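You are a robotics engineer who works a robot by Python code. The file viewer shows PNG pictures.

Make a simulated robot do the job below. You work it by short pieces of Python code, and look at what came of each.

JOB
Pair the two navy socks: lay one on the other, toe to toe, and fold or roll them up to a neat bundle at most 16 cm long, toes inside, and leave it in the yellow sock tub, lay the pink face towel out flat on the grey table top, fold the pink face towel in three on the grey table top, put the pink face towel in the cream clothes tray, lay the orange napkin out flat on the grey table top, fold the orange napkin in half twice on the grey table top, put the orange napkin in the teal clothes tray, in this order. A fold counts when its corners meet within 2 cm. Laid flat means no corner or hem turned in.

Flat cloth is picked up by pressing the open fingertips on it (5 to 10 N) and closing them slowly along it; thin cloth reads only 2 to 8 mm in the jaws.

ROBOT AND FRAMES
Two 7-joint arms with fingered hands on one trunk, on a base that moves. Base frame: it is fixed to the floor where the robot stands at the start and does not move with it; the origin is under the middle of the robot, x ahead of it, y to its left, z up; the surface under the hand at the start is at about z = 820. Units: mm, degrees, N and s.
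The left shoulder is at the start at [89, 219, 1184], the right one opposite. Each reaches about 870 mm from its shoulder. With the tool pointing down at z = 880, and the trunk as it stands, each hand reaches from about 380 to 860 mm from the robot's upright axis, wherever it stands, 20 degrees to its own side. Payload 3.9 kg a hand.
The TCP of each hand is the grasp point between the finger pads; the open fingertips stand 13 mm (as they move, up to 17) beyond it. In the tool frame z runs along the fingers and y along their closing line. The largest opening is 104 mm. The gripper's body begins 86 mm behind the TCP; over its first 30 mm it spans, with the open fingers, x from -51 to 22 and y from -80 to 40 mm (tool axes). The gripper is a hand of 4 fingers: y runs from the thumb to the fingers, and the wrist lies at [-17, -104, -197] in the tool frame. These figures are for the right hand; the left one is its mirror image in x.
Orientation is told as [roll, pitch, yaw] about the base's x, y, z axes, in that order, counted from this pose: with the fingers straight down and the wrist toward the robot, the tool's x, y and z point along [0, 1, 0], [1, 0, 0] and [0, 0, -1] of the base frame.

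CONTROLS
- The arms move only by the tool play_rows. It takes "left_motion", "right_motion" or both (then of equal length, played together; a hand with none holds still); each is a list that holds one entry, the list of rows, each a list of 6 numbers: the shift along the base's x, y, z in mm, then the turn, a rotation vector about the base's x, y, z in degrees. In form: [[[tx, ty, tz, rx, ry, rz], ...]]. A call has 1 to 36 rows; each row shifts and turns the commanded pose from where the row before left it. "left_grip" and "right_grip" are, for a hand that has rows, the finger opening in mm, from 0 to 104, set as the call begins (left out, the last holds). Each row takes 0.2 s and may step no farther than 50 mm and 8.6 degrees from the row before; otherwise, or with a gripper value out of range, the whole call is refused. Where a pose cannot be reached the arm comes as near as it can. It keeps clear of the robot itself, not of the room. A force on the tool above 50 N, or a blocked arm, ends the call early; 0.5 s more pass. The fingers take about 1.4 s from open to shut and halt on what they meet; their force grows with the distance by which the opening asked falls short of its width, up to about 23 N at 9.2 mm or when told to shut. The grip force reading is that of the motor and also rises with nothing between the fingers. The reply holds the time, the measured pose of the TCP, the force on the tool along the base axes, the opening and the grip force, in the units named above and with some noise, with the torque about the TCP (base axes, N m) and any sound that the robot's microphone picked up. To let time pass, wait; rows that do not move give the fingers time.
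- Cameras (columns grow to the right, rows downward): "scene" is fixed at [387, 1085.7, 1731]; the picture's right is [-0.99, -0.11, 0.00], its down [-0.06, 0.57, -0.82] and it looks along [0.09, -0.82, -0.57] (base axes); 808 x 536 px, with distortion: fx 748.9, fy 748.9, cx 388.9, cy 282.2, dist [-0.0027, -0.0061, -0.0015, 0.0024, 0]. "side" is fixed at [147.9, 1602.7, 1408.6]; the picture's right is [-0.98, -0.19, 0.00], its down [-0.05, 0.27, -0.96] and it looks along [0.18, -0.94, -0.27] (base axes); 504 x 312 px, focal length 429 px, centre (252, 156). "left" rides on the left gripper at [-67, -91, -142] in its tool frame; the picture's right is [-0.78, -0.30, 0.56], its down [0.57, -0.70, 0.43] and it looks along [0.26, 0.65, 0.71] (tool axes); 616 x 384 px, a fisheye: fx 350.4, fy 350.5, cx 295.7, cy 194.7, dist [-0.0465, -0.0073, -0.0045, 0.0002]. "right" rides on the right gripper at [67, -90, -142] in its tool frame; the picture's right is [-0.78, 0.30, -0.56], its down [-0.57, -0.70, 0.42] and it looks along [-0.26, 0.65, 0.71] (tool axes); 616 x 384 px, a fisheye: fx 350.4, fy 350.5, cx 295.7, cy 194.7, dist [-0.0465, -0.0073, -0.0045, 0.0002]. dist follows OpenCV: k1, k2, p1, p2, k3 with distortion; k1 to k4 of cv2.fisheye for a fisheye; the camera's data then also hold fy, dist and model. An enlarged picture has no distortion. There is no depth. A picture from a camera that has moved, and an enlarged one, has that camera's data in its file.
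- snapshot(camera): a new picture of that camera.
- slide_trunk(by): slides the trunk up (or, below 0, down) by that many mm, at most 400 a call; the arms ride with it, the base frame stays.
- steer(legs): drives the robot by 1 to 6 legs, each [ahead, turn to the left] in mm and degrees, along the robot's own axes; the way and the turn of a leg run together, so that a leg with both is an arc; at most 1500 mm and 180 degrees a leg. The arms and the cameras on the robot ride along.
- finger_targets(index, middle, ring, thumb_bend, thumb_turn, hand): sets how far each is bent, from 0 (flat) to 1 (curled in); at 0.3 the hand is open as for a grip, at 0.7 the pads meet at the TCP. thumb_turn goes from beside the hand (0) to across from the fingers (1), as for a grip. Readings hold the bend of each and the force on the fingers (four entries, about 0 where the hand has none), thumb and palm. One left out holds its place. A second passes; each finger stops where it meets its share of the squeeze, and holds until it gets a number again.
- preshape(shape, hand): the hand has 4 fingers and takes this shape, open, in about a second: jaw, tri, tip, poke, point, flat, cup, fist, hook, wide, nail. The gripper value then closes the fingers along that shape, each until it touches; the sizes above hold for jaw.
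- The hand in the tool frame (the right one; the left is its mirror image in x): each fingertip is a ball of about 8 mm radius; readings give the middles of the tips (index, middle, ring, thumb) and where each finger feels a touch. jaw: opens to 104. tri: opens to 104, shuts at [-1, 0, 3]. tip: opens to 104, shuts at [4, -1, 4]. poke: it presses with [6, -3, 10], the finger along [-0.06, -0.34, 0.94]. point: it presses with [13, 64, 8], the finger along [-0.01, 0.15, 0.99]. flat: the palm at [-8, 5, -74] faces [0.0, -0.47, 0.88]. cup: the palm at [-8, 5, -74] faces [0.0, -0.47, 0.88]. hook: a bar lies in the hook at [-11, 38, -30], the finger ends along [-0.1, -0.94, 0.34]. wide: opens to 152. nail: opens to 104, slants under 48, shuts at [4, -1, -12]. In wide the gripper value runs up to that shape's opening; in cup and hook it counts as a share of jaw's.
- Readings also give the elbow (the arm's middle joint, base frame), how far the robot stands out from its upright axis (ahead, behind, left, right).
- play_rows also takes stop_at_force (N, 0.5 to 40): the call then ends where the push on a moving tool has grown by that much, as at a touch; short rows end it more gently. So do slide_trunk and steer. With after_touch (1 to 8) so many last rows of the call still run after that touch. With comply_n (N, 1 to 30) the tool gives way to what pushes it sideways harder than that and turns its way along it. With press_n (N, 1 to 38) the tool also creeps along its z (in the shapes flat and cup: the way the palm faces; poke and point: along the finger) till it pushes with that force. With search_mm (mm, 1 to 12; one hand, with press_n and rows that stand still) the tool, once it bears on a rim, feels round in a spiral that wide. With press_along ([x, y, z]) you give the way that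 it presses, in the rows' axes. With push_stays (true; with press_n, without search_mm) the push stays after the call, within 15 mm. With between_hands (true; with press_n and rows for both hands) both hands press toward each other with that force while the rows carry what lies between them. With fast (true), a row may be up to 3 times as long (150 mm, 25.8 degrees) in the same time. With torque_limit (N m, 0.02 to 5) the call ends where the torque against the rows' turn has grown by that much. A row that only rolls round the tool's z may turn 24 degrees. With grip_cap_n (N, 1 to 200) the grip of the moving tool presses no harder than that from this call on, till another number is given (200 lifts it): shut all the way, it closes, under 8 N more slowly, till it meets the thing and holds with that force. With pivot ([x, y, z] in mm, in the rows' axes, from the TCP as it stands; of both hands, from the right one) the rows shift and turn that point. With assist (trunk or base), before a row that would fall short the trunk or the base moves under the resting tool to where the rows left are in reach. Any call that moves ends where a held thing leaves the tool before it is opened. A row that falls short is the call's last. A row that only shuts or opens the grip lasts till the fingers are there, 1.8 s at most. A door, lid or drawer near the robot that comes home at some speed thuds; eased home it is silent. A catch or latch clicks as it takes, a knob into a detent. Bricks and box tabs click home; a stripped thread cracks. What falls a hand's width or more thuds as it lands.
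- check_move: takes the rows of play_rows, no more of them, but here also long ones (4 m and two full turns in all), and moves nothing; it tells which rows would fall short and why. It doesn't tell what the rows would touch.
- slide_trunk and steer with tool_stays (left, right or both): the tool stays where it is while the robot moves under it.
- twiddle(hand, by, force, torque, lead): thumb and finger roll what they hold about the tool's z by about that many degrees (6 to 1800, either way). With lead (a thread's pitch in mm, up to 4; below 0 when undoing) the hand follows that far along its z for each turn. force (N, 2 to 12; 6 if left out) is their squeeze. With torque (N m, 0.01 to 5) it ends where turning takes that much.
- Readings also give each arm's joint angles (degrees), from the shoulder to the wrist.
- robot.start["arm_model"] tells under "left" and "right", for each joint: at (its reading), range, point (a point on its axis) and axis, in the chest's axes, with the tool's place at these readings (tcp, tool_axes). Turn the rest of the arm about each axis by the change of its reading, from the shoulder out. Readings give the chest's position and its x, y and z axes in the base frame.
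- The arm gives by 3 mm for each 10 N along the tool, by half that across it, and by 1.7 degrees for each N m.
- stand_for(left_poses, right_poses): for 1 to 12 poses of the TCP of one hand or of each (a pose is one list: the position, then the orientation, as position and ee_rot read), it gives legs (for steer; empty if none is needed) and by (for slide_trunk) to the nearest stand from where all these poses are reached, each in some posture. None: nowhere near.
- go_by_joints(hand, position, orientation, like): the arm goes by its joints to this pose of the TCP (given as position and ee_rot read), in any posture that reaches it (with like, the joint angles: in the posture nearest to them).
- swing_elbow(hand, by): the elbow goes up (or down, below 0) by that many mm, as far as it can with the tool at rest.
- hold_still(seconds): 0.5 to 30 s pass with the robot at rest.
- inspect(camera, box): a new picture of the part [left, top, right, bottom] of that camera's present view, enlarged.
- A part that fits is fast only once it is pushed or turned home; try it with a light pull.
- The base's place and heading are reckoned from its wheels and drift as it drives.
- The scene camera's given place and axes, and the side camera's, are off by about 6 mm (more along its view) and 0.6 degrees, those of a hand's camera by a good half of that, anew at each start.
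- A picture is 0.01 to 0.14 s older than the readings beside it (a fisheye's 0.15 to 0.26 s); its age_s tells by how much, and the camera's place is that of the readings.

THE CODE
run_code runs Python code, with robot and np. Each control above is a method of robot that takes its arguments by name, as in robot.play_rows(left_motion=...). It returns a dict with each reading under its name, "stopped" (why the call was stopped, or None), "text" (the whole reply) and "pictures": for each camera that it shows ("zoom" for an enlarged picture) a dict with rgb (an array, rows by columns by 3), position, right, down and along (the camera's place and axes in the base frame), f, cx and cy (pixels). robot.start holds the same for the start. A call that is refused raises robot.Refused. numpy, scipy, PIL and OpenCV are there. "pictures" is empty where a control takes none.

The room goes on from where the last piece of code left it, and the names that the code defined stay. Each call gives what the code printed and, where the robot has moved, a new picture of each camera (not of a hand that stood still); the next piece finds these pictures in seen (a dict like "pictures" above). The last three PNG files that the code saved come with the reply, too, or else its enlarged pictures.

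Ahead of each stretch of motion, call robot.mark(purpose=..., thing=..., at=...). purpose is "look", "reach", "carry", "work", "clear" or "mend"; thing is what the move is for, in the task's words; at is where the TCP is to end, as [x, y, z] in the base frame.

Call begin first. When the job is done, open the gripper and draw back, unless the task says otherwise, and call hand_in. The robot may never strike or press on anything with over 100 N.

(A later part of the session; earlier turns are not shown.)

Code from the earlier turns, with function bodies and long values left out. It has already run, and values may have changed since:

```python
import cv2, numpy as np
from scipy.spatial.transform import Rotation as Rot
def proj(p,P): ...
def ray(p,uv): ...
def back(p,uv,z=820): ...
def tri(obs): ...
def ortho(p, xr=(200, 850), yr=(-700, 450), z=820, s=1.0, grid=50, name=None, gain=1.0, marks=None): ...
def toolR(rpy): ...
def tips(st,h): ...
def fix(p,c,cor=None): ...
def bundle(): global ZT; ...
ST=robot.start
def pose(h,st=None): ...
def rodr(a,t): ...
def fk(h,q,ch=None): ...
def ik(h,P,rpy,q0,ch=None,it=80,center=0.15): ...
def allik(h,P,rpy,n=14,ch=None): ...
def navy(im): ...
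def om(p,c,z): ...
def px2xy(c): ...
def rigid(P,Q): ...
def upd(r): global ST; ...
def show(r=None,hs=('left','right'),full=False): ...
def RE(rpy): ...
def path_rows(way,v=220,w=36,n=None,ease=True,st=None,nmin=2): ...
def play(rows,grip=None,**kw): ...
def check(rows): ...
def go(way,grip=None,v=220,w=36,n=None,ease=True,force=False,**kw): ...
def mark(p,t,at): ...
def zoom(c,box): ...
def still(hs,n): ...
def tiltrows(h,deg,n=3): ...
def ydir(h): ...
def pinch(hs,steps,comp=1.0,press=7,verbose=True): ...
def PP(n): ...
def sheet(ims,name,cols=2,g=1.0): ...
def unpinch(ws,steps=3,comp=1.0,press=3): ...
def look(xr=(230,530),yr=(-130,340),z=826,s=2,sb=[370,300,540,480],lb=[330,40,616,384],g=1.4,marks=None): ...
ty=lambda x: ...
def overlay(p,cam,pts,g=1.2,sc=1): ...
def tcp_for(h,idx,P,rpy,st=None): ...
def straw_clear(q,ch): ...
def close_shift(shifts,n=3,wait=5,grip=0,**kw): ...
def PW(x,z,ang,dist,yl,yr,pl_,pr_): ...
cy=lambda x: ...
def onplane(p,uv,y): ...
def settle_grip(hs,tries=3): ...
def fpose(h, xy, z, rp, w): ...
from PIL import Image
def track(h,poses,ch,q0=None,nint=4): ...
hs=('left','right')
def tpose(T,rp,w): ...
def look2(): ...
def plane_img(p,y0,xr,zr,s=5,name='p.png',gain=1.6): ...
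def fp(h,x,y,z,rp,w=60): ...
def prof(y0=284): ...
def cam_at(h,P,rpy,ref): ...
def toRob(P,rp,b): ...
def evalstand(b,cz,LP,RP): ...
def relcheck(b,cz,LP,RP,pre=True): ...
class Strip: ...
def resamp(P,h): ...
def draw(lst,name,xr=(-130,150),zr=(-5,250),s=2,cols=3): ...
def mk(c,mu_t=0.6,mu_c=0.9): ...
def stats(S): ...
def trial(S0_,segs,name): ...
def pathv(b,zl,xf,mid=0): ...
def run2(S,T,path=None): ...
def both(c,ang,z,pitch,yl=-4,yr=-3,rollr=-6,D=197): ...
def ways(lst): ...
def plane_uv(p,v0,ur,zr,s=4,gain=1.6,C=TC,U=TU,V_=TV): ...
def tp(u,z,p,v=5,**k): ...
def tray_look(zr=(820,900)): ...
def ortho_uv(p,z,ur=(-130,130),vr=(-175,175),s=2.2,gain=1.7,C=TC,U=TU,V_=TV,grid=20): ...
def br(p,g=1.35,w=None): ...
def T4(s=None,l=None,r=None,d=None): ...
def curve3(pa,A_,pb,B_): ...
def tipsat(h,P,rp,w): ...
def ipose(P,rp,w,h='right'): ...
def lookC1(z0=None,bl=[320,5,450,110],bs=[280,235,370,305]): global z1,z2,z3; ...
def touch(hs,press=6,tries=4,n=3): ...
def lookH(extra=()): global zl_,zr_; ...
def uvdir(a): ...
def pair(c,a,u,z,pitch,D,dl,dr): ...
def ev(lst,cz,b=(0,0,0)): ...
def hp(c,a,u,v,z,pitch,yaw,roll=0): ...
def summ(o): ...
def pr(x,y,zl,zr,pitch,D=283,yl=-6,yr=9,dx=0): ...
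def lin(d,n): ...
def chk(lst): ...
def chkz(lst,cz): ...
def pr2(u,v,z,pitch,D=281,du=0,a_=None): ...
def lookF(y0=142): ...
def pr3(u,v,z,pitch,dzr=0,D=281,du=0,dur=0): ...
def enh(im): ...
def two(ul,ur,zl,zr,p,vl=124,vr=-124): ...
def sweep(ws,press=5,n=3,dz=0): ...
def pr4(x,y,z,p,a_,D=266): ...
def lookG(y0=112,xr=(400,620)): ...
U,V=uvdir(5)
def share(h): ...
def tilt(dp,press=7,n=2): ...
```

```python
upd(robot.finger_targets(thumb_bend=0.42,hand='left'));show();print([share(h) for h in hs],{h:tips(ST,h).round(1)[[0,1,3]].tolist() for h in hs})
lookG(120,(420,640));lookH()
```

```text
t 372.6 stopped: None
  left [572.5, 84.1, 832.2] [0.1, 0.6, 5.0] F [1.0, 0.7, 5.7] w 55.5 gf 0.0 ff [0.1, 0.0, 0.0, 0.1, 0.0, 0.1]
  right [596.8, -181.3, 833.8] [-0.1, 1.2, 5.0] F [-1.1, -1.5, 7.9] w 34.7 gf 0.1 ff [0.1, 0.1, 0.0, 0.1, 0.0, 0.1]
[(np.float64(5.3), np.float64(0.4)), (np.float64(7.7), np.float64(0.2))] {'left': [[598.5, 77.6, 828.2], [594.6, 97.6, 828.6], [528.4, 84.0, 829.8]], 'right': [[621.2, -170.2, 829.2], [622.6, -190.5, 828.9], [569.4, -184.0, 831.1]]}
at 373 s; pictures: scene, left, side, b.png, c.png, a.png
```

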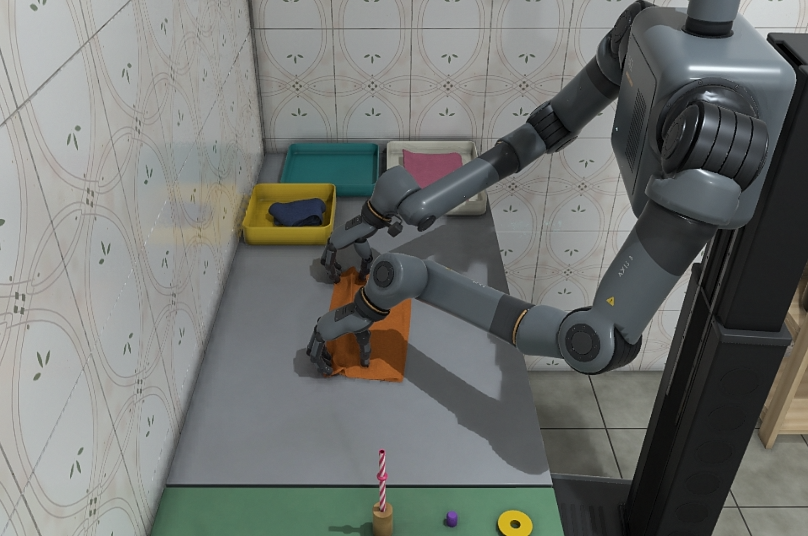

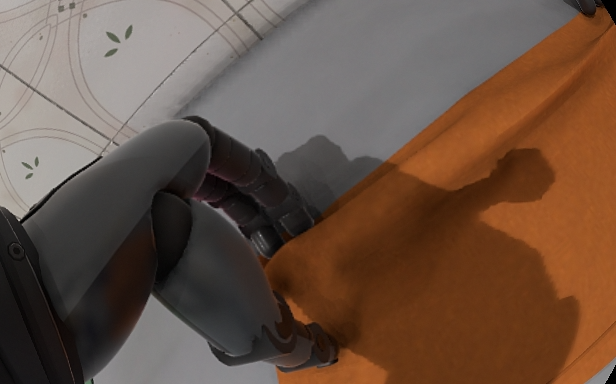

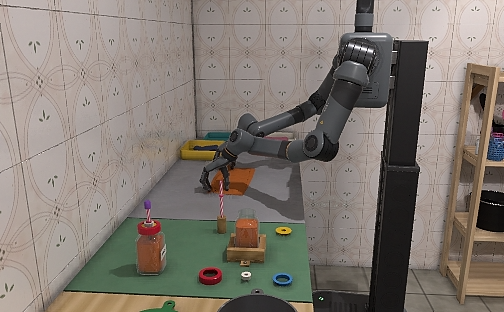

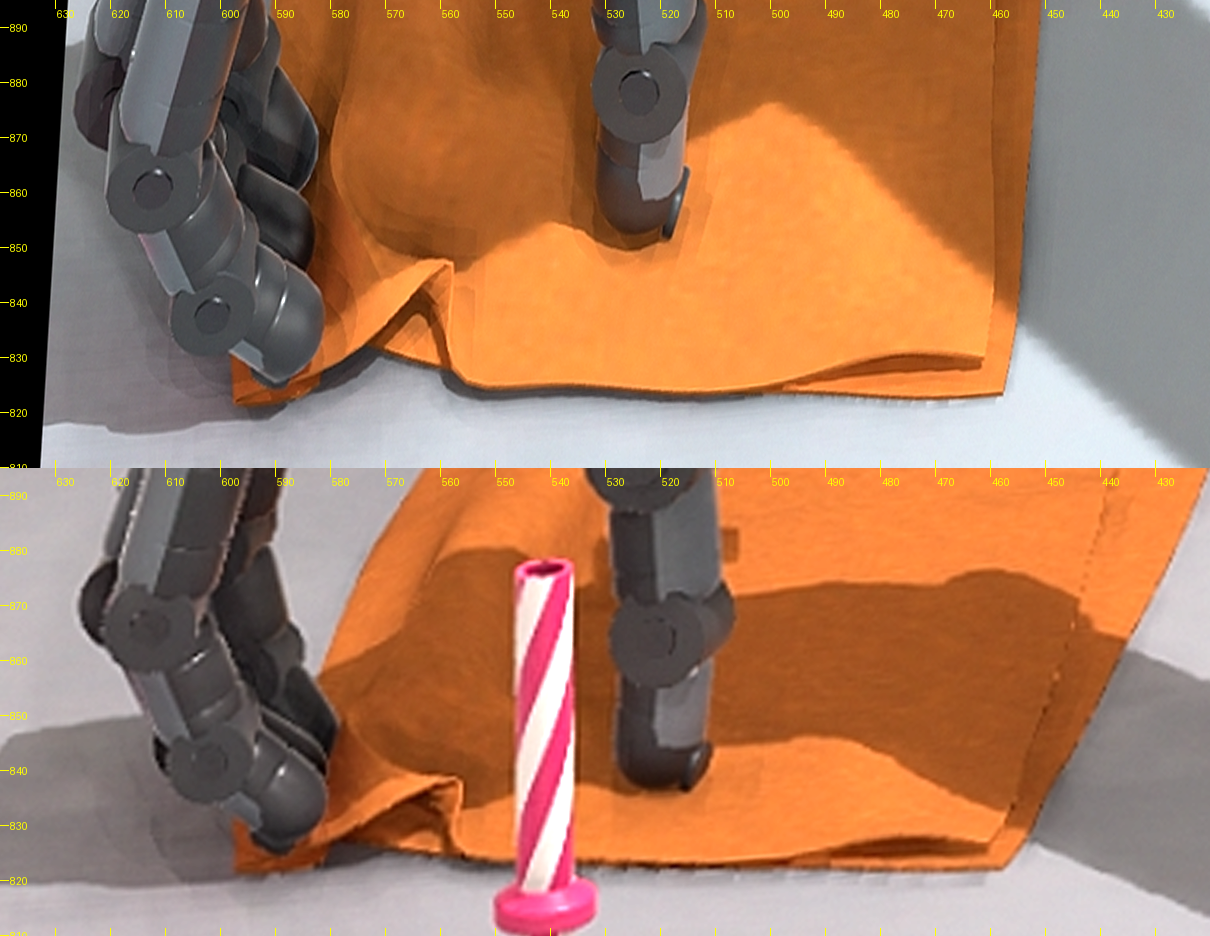

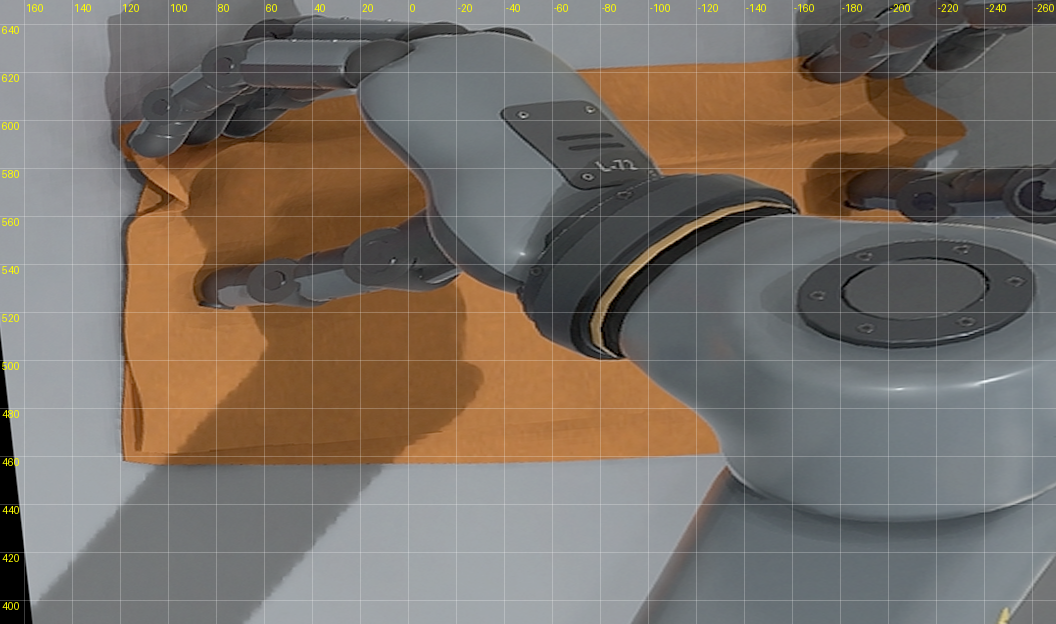

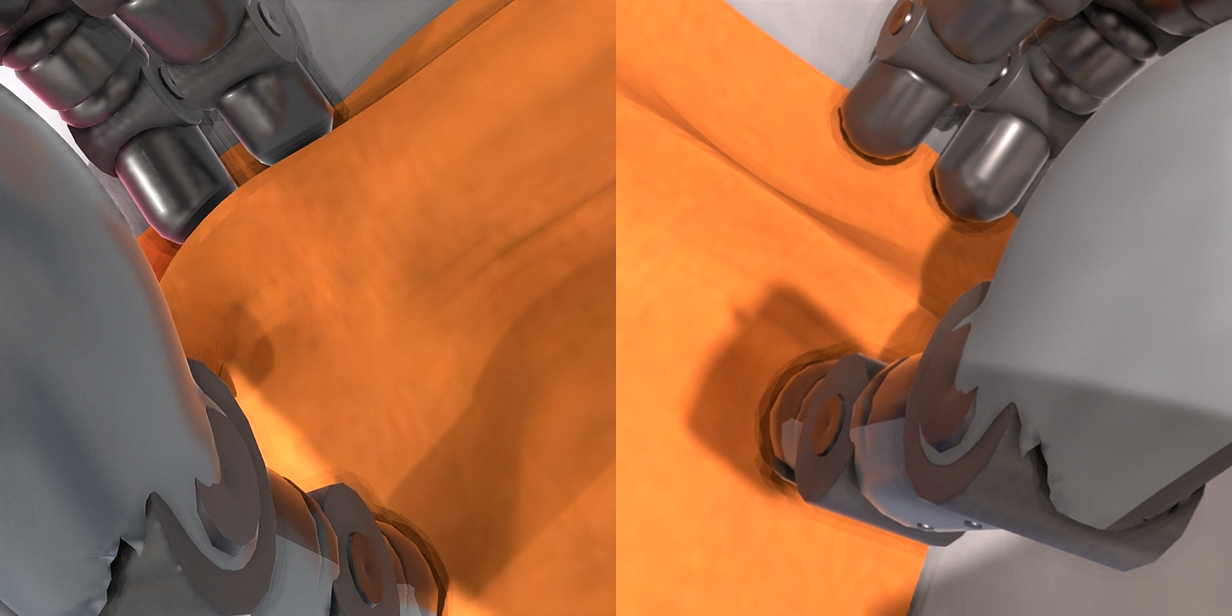

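```python
tilt({'left':-0.9,'right':-0.8},n=1);print([share(h) for h in hs])
upd(robot.finger_targets(thumb_bend=0.31,index=0.46,middle=0.47,ring=0.48,hand='left'));print([share(h) for h in hs])
upd(robot.finger_targets(thumb_bend=0.38,hand='right'));show();print([share(h) for h in hs],{h:tips(ST,h).round(1)[[0,1,3]].tolist() for h in hs})
lookG(120,(420,640));lookH()
```

```text
[(np.float64(6.0), np.float64(0.3)), (np.float64(5.7), np.float64(0.8))]
[(np.float64(6.5), np.float64(0.4)), (np.float64(4.5), np.float64(0.8))]
t 375.4 stopped: None
  left [571.8, 82.3, 832.6] [0.2, -0.6, 5.2] F [-2.3, 0.3, 7.7] w 82.7 gf 0.0 ff [0.0, 0.0, 0.0, 0.1, 0.1, 0.0]
  right [594.7, -182.0, 833.6] [0.0, 0.5, 5.0] F [0.4, 0.5, 4.6] w 61.8 gf 0.0 ff [0.0, 0.0, 0.0, 0.0, 0.1, 0.1]
[(np.float64(7.6), np.float64(0.1)), (np.float64(4.8), np.float64(-0.2))] {'left': [[611.4, 76.0, 829.0], [604.6, 96.7, 830.3], [513.6, 82.6, 831.6]], 'right': [[619.7, -169.9, 828.8], [622.4, -190.2, 829.3], [546.7, -189.8, 830.7]]}
at 375 s; pictures: scene, right, left, side, b.png, c.png, a.png
```

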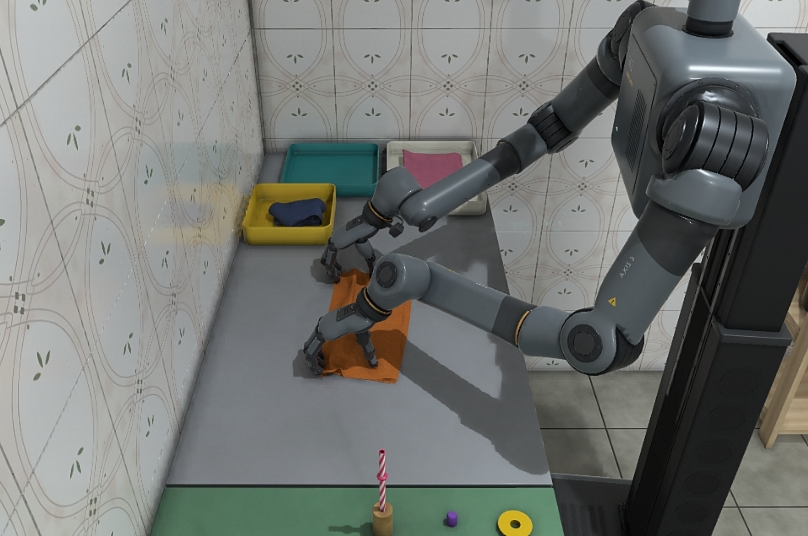

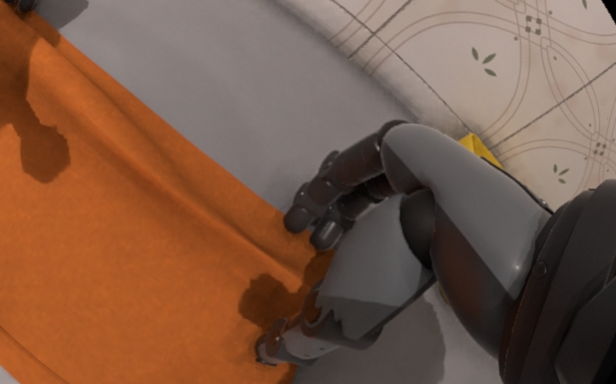

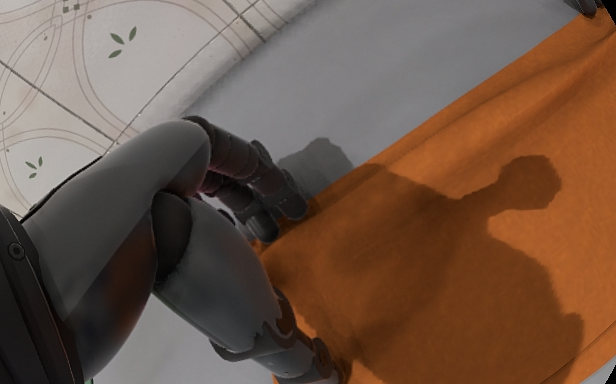

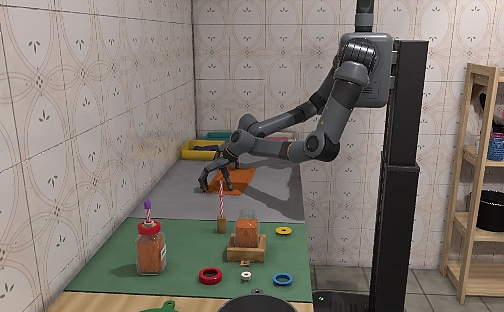

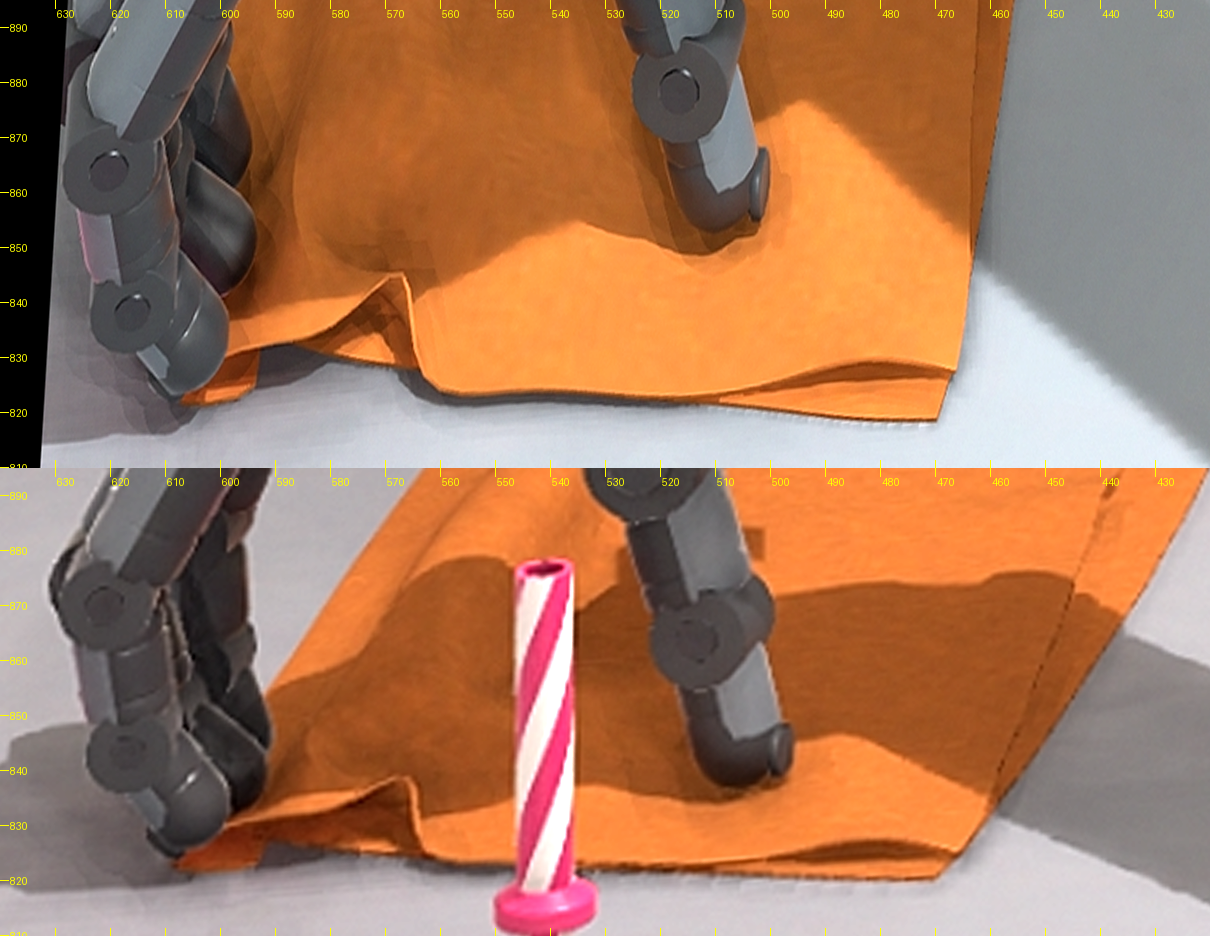

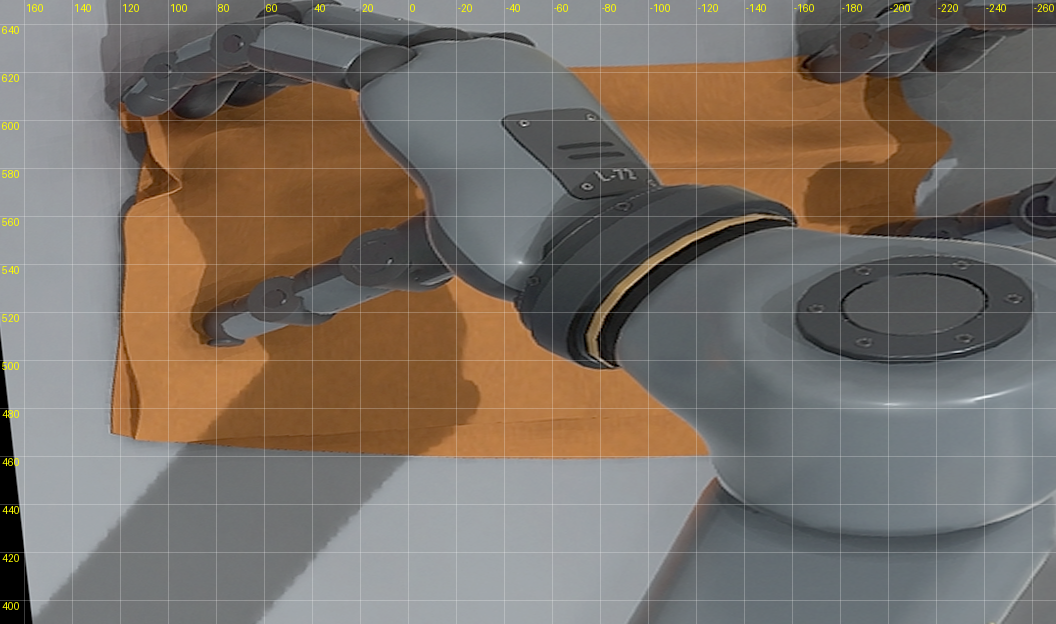

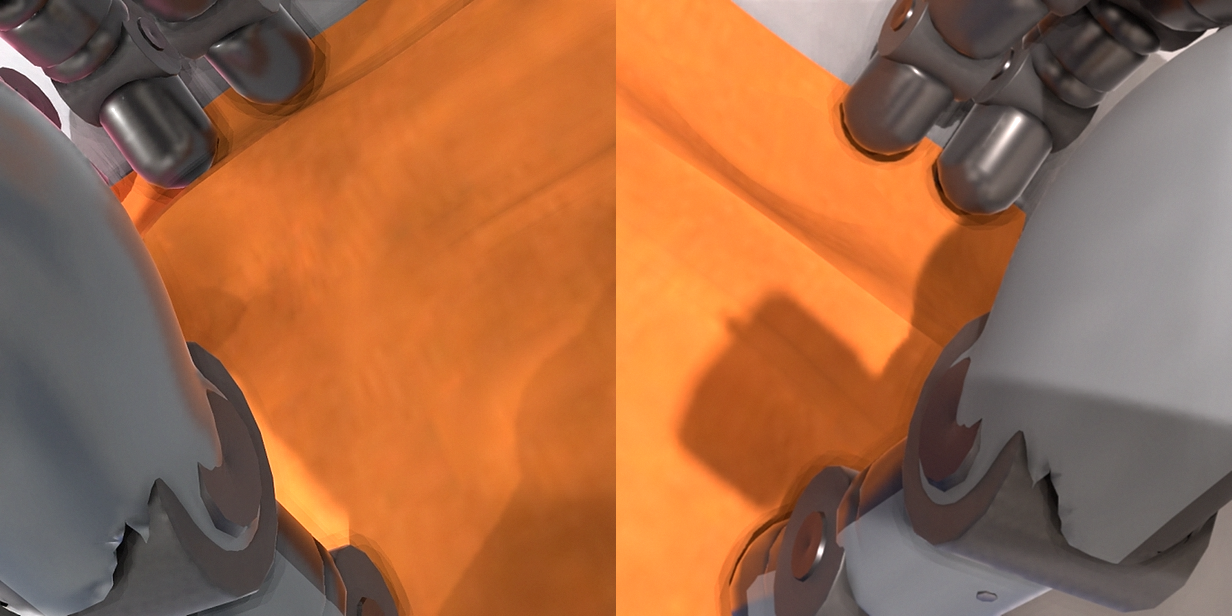

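```python
def shareM(h):
    F=ST[h+'_contact_force'];return share(h)
tilt({'left':-1.5,'right':-1.3},press=11,n=2);print([share(h) for h in hs])
for k in range(2):
    sh={h:share(h) for h in hs};dp={}
    for h in hs:
        fr=sh[h][1]/max(1,sum(sh[h]));dp[h]=float(np.clip((fr-0.45)*2.2,-0.9,0.6))
    if max(abs(v) for v in dp.values())<0.3: break
    tilt(dp,press=11,n=1);print(dp,[share(h) for h in hs])
show()
```

```text
[(np.float64(6.6), np.float64(3.9)), (np.float64(8.9), np.float64(1.9))]
{'left': -0.17285714285714288, 'right': -0.6029629629629631} [(np.float64(6.7), np.float64(3.8)), (np.float64(5.1), np.float64(4.5))]
t 377.2 stopped: None
  left [571.6, 83.3, 831.5] [0.3, -1.8, 5.1] F [-0.9, -0.4, 10.5] w 83.5 gf 0.0 ff [0.0, 0.1, 0.1, 0.0, 0.1, 0.0]
  right [595.6, -181.2, 832.5] [-0.2, -1.2, 5.1] F [0.2, -0.6, 9.6] w 62.0 gf 0.0 ff [0.1, 0.0, 0.0, 0.0, 0.0, 0.0]
at 377 s; pictures: scene, side
```

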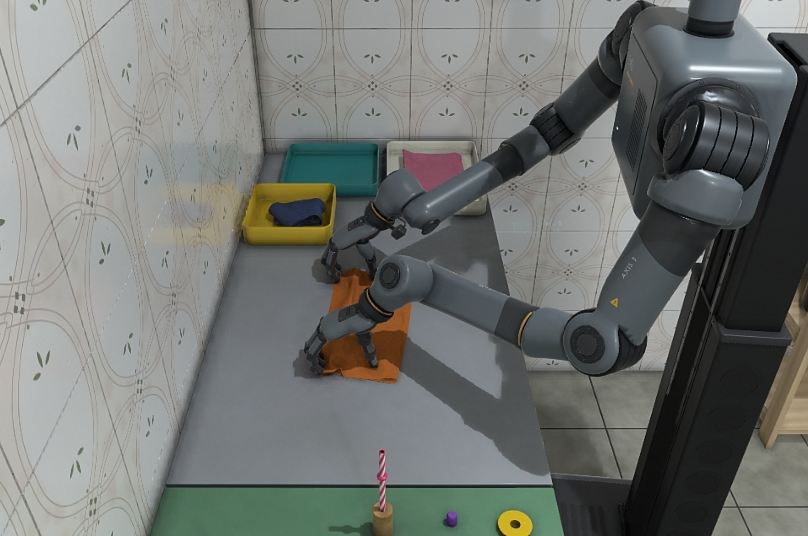

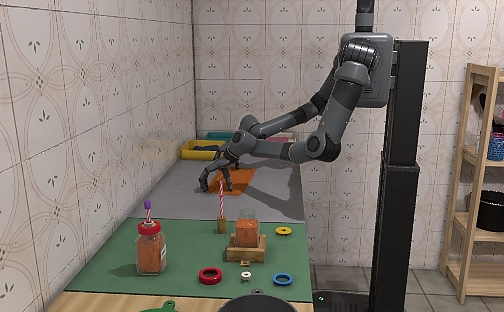

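```python
upd(robot.finger_targets(index=0.29,middle=0.29,ring=0.32,hand='left'));print([share(h) for h in hs])
upd(robot.finger_targets(thumb_bend=0.24,hand='right'));show();print([share(h) for h in hs],{h:tips(ST,h).round(1)[[0,1,3]].tolist() for h in hs})
lookG(120,(430,650));lookH()
```

```text
[(np.float64(3.0), np.float64(7.0)), (np.float64(5.3), np.float64(5.5))]
t 379.5 stopped: None
  left [573.5, 81.7, 831.7] [0.1, -1.2, 5.1] F [2.1, -1.4, 9.7] w 107.5 gf 0.0 ff [0.0, 0.0, 0.0, 0.0, 0.0, 0.0]
  right [596.1, -181.6, 833.1] [-0.1, -1.7, 5.1] F [-0.7, -0.3, 9.5] w 75.1 gf 0.0 ff [0.0, 0.0, 0.1, 0.1, 0.0, 0.0]
[(np.float64(0.7), np.float64(9.0)), (np.float64(9.2), np.float64(0.3))] {'left': [[636.6, 74.8, 830.7], [634.8, 98.7, 829.9], [513.8, 84.0, 829.4]], 'right': [[619.5, -170.4, 829.8], [622.8, -190.4, 830.5], [533.7, -191.8, 831.9]]}
at 380 s; pictures: scene, right, left, side, b.png, c.png, a.png
```

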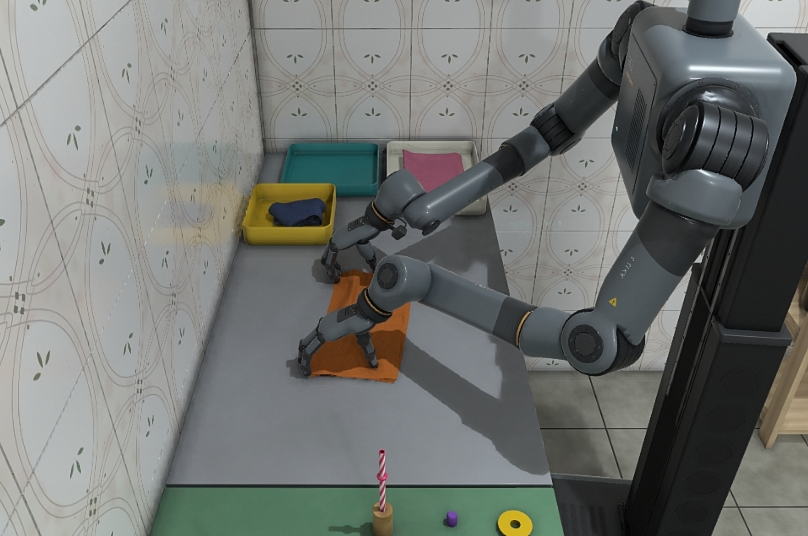

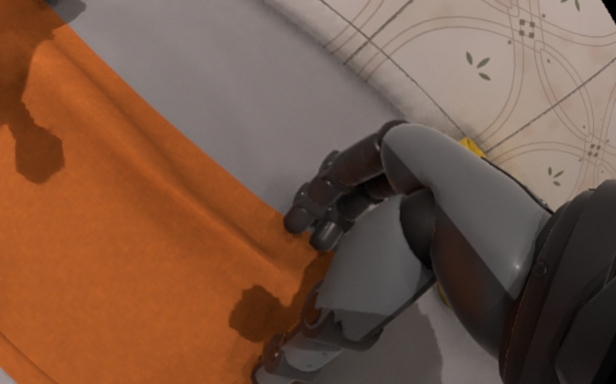

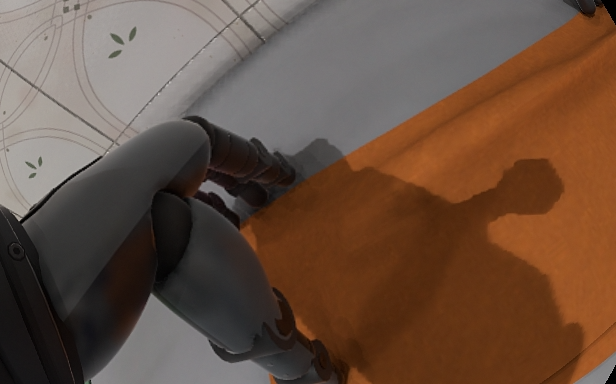

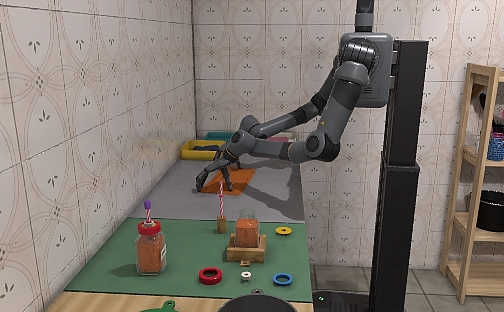

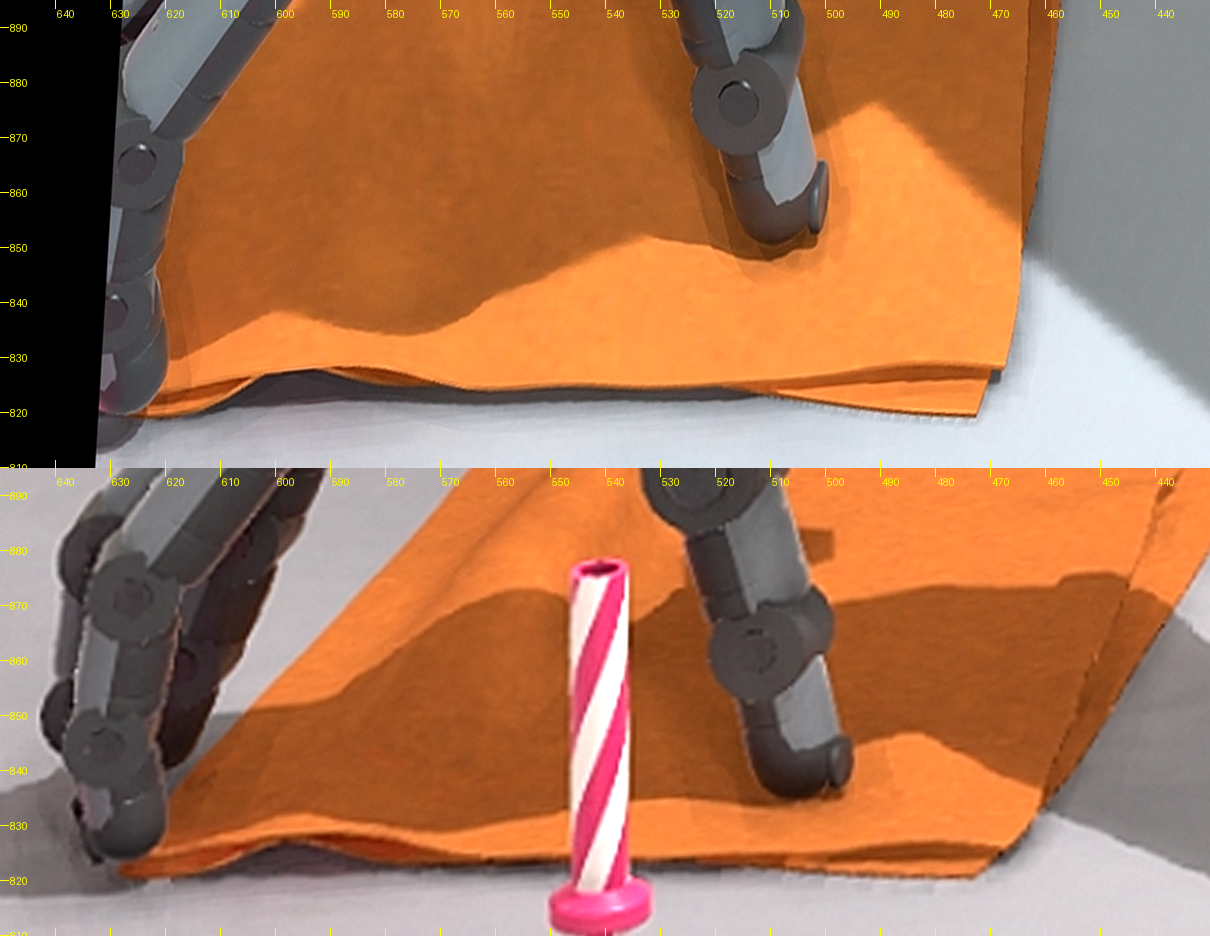

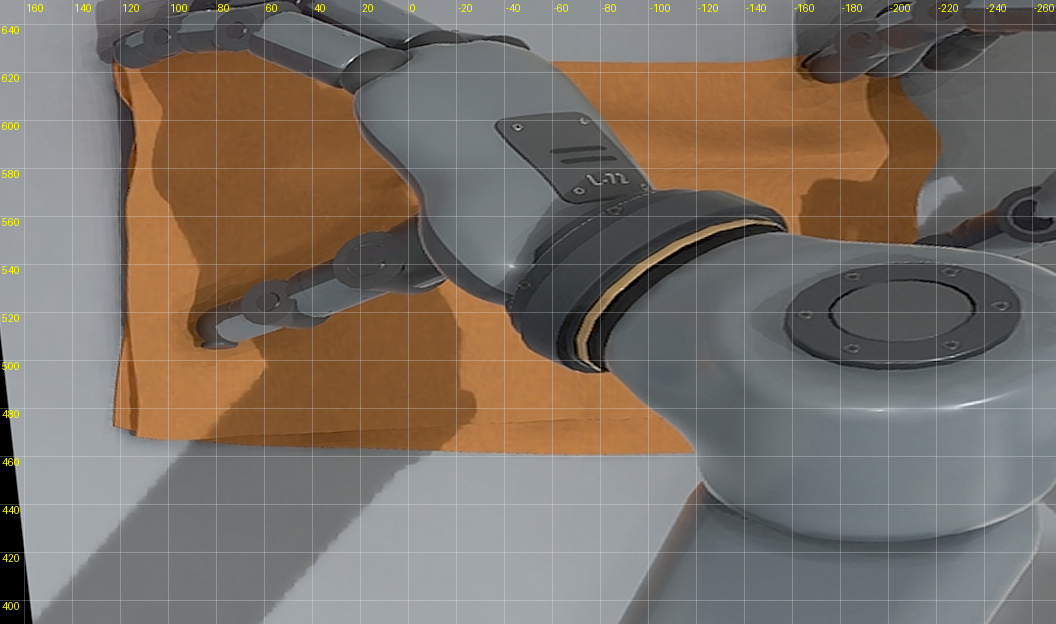

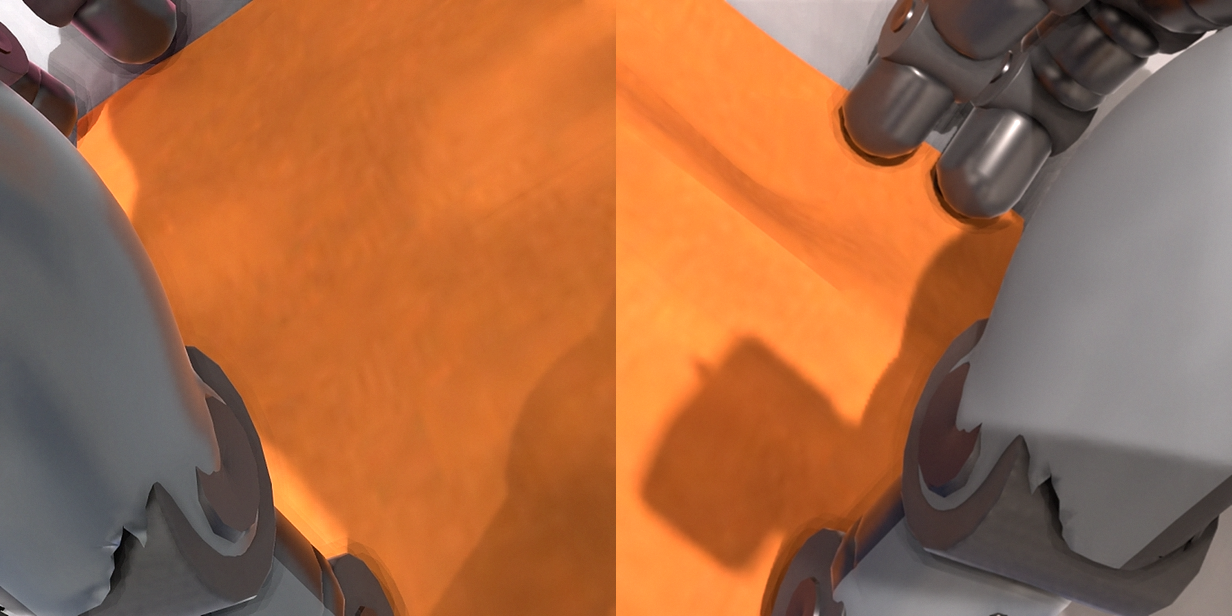

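```python
za=fix(zoom('scene',[345,255,425,310]),'scene'); zb=fix(zoom('side',[215,150,265,185]),'side')
Image.fromarray(br(za,1.6,900)).save('a.png');Image.fromarray(br(zb,1.5,900)).save('b.png')
pl=fix(robot.snapshot(camera='left')['pictures']['left'],'left');pr_=fix(robot.snapshot(camera='right')['pictures']['right'],'right')
print(proj(pl,np.array([465,-208,822.])),proj(pr_,np.array([465,-208,822.])))
ortho(pl,(430,650),(-240,140),822,2.5,20,'c.png',1.6)
```

```text
[-10000. -10000.] [232.3 502.9]
at 380 s; pictures: a.png, b.png, c.png
```

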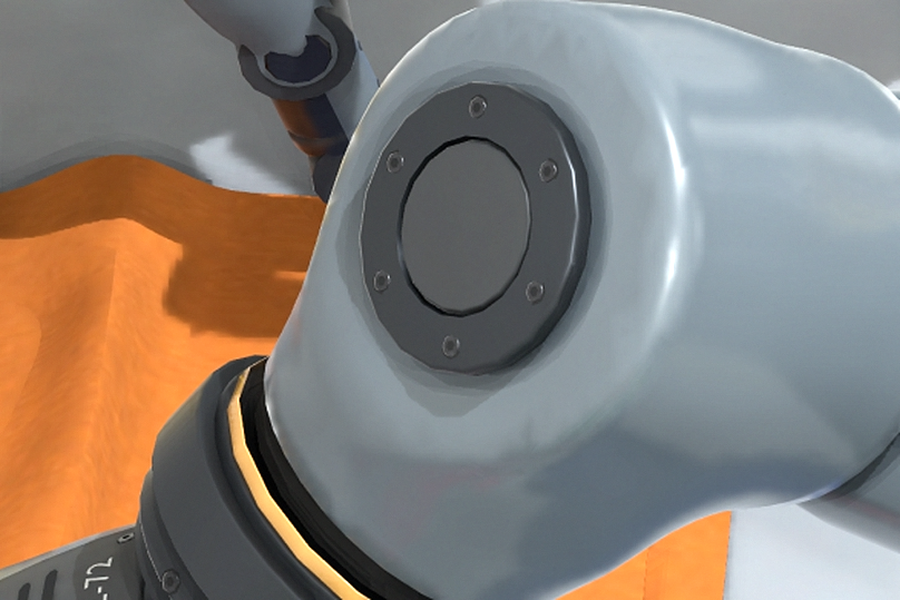

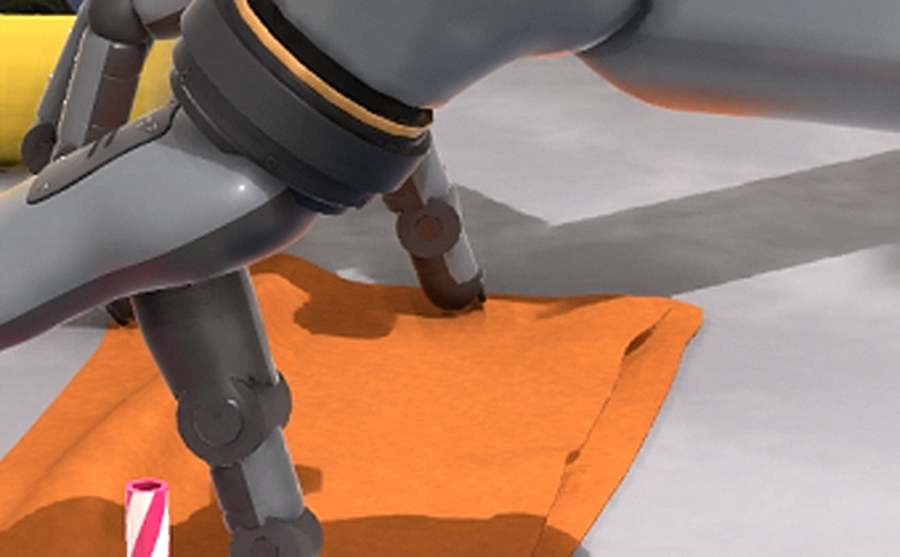

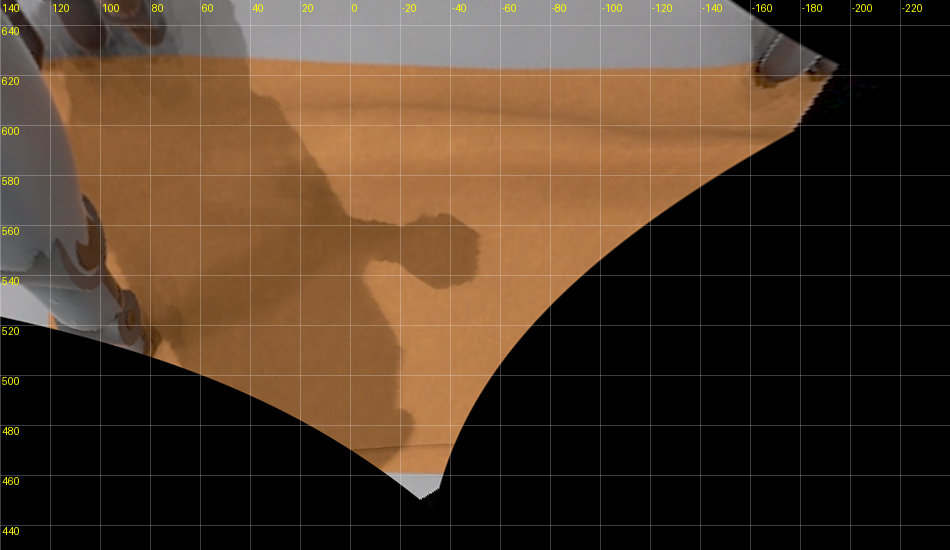

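```python
tilt({'left':0.4,'right':-1.9},press=11,n=2);print([share(h) for h in hs])
upd(robot.finger_targets(thumb_bend=0.13,hand='right'));show();print([share(h) for h in hs],{h:tips(ST,h).round(1)[[0,1,3]].tolist() for h in hs})
zb=fix(zoom('side',[215,150,265,185]),'side');Image.fromarray(br(zb,1.5,900)).save('b.png')
zs=fix(zoom('scene',[295,250,455,400]),'scene');ortho(zs,(420,660),(-250,170),822,2.4,20,'c.png',1.4)
```

```text
[(np.float64(3.3), np.float64(7.3)), (np.float64(6.9), np.float64(4.3))]
t 382.1 stopped: None
  left [571.6, 83.3, 831.7] [0.1, -1.3, 5.1] F [-0.2, -1.0, 11.5] w 107.6 gf 1.9 ff [0.0, 4.6, 0.0, 0.0, 0.0, 0.0]
  right [595.9, -181.4, 831.5] [-0.2, -3.7, 5.2] F [0.6, -1.1, 10.1] w 82.8 gf 0.2 ff [0.0, 0.0, 0.0, 0.0, 0.0, 0.1]
[(np.float64(5.0), np.float64(6.5)), (np.float64(9.8), np.float64(0.3))] {'left': [[634.7, 76.4, 830.8], [632.9, 99.4, 829.0], [512.3, 85.3, 829.2]], 'right': [[621.4, -169.9, 829.3], [622.7, -190.1, 829.8], [525.6, -193.7, 830.9]]}
at 382 s; pictures: scene, right, side, b.png, c.png
```

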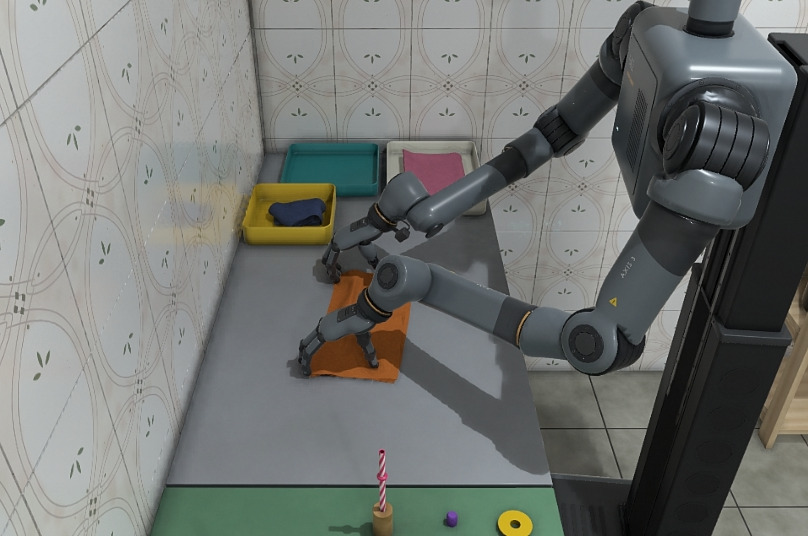

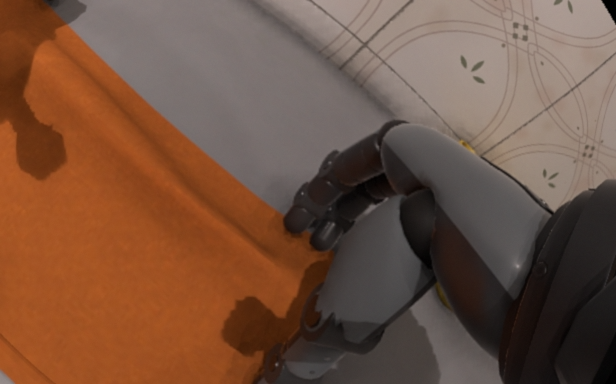

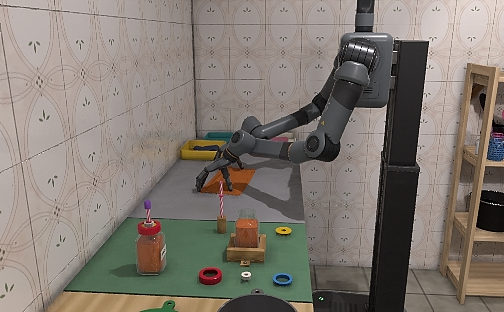

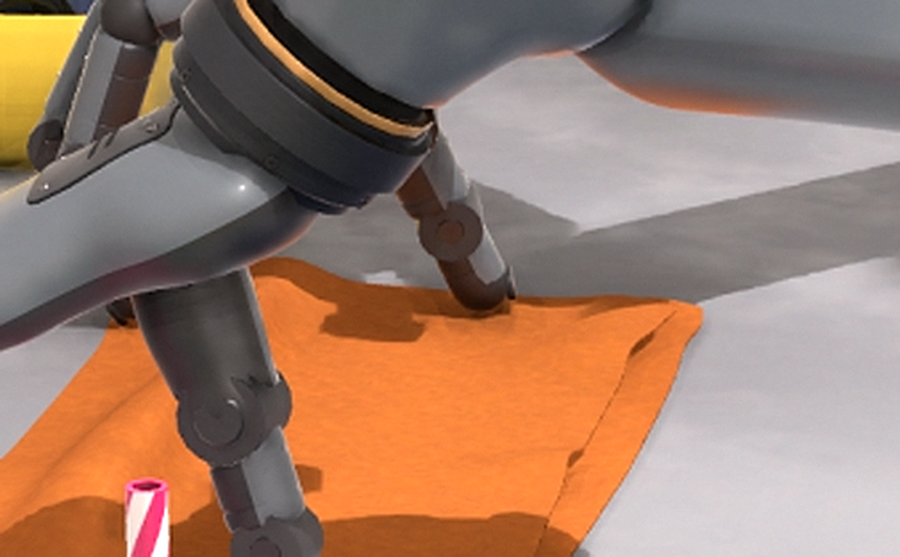

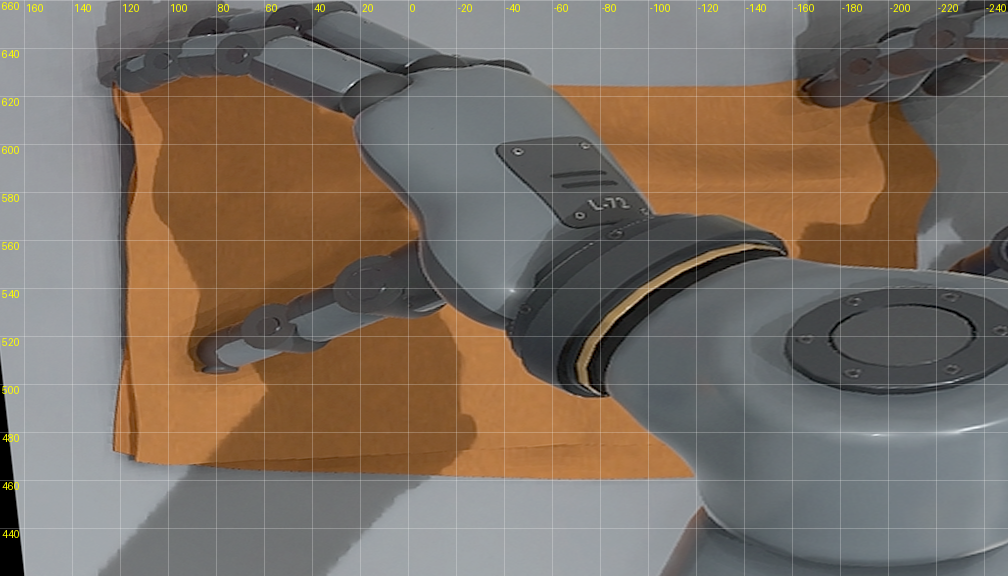

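```python
def opp(y,z,t,xl=603,xr=496,a_=0,yl=0,yr=0):
    # t>0: fingertips trail toward -y
    return ((xl,y,z),(0,-t,a_-90+yl)),((xr,y,z),(0,t,a_+90+yr))
def arr(lst): return [tuple((np.array(P,float),rp) for P,rp in x) for x in lst]
pre=[(((590,90,890),(0,0,-20)),((560,-170,890),(0,0,25))),(((603,30,895),(0,0,-65)),((510,-120,895),(0,0,65)))]
seqL=[opp(-44,870,0),opp(-44,835,0),opp(-60,1000,0),opp(30,900,12),opp(110,840,22)]
seqR=[opp(-44,870,0),opp(-44,835,0),opp(0,1000,0),opp(-90,900,-12),opp(-170,840,-22)]
for cz in (1334,1280,1240,1200):
    for nm,sq in (('L',seqL),('R',seqR)):
        L=arr(pre+sq);r=chkz(L,cz);print(cz,nm,summ(ev(L,cz)),r[0],r[1],r[2][:230])
```

```text
1334 L [(4.0, [51, 54, 35, 28, 45, 47, 9]), (0.0, [41, 37, 48, 55, 32, 51, 29])] 33 False left hand would fall short: row 33 (row 33: the arm is stretched; short by 13.0 mm and 1.0 degrees; the last pose is in reach with the trunk moved by -150.0 mm; with assist the robot looks for a place from which the rows are in re
1334 R [(90.6, [51, 54, 35, 28, 47, 27, 10]), (0.0, [41, 37, 48, 55, 35, 47, 44])] 33 False left hand would fall short: row 31, 32, 33 (row 31: the arm is stretched; short by 19.0 mm and 2.0 degrees; the last pose is in reach with the trunk moved by -250.0 mm; with assist the robot looks for a place from which the rows a
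1280 L [(0.0, [43, 56, 42, 38, 46, 50, 40]), (0.0, [33, 30, 41, 46, 29, 44, 35])] 33 True 
1280 R [(59.5, [43, 56, 42, 38, 44, 34, 6]), (0.0, [33, 30, 41, 46, 31, 39, 44])] 33 False left hand would fall short: row 32, 33 (row 32: the arm is stretched; short by 22.0 mm and 2.0 degrees; the last pose is in reach with the trunk moved by -200.0 mm; with assist the robot looks for a place from which the rows are i
1240 L [(0.0, [39, 52, 45, 42, 44, 49, 40]), (0.0, [29, 26, 36, 40, 27, 40, 39])] 33 True 
1240 R [(38.4, [39, 52, 45, 42, 42, 38, 9]), (0.0, [29, 26, 36, 40, 30, 35, 44])] 33 False left hand would fall short: row 32, 33 (row 32: the arm is stretched; short by 7.0 mm and 1.0 degrees; the last pose is in reach with the trunk moved by -150.0 mm; with assist the robot looks for a place from which the rows are in
1200 L [(0.0, [35, 48, 48, 46, 42, 48, 40]), (0.0, [25, 23, 33, 36, 26, 37, 42])] 34 True 
1200 R [(26.2, [35, 48, 48, 46, 40, 41, 6]), (0.0, [25, 23, 33, 36, 29, 31, 43])] 34 False left hand would fall short: row 34 (row 34: the arm is stretched; short by 27.0 mm and 3.0 degrees; the last pose is in reach with the trunk moved by -150.0 mm; with assist the robot looks for a place from which the rows are in re
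at 382 s; pictures: scene, side
```

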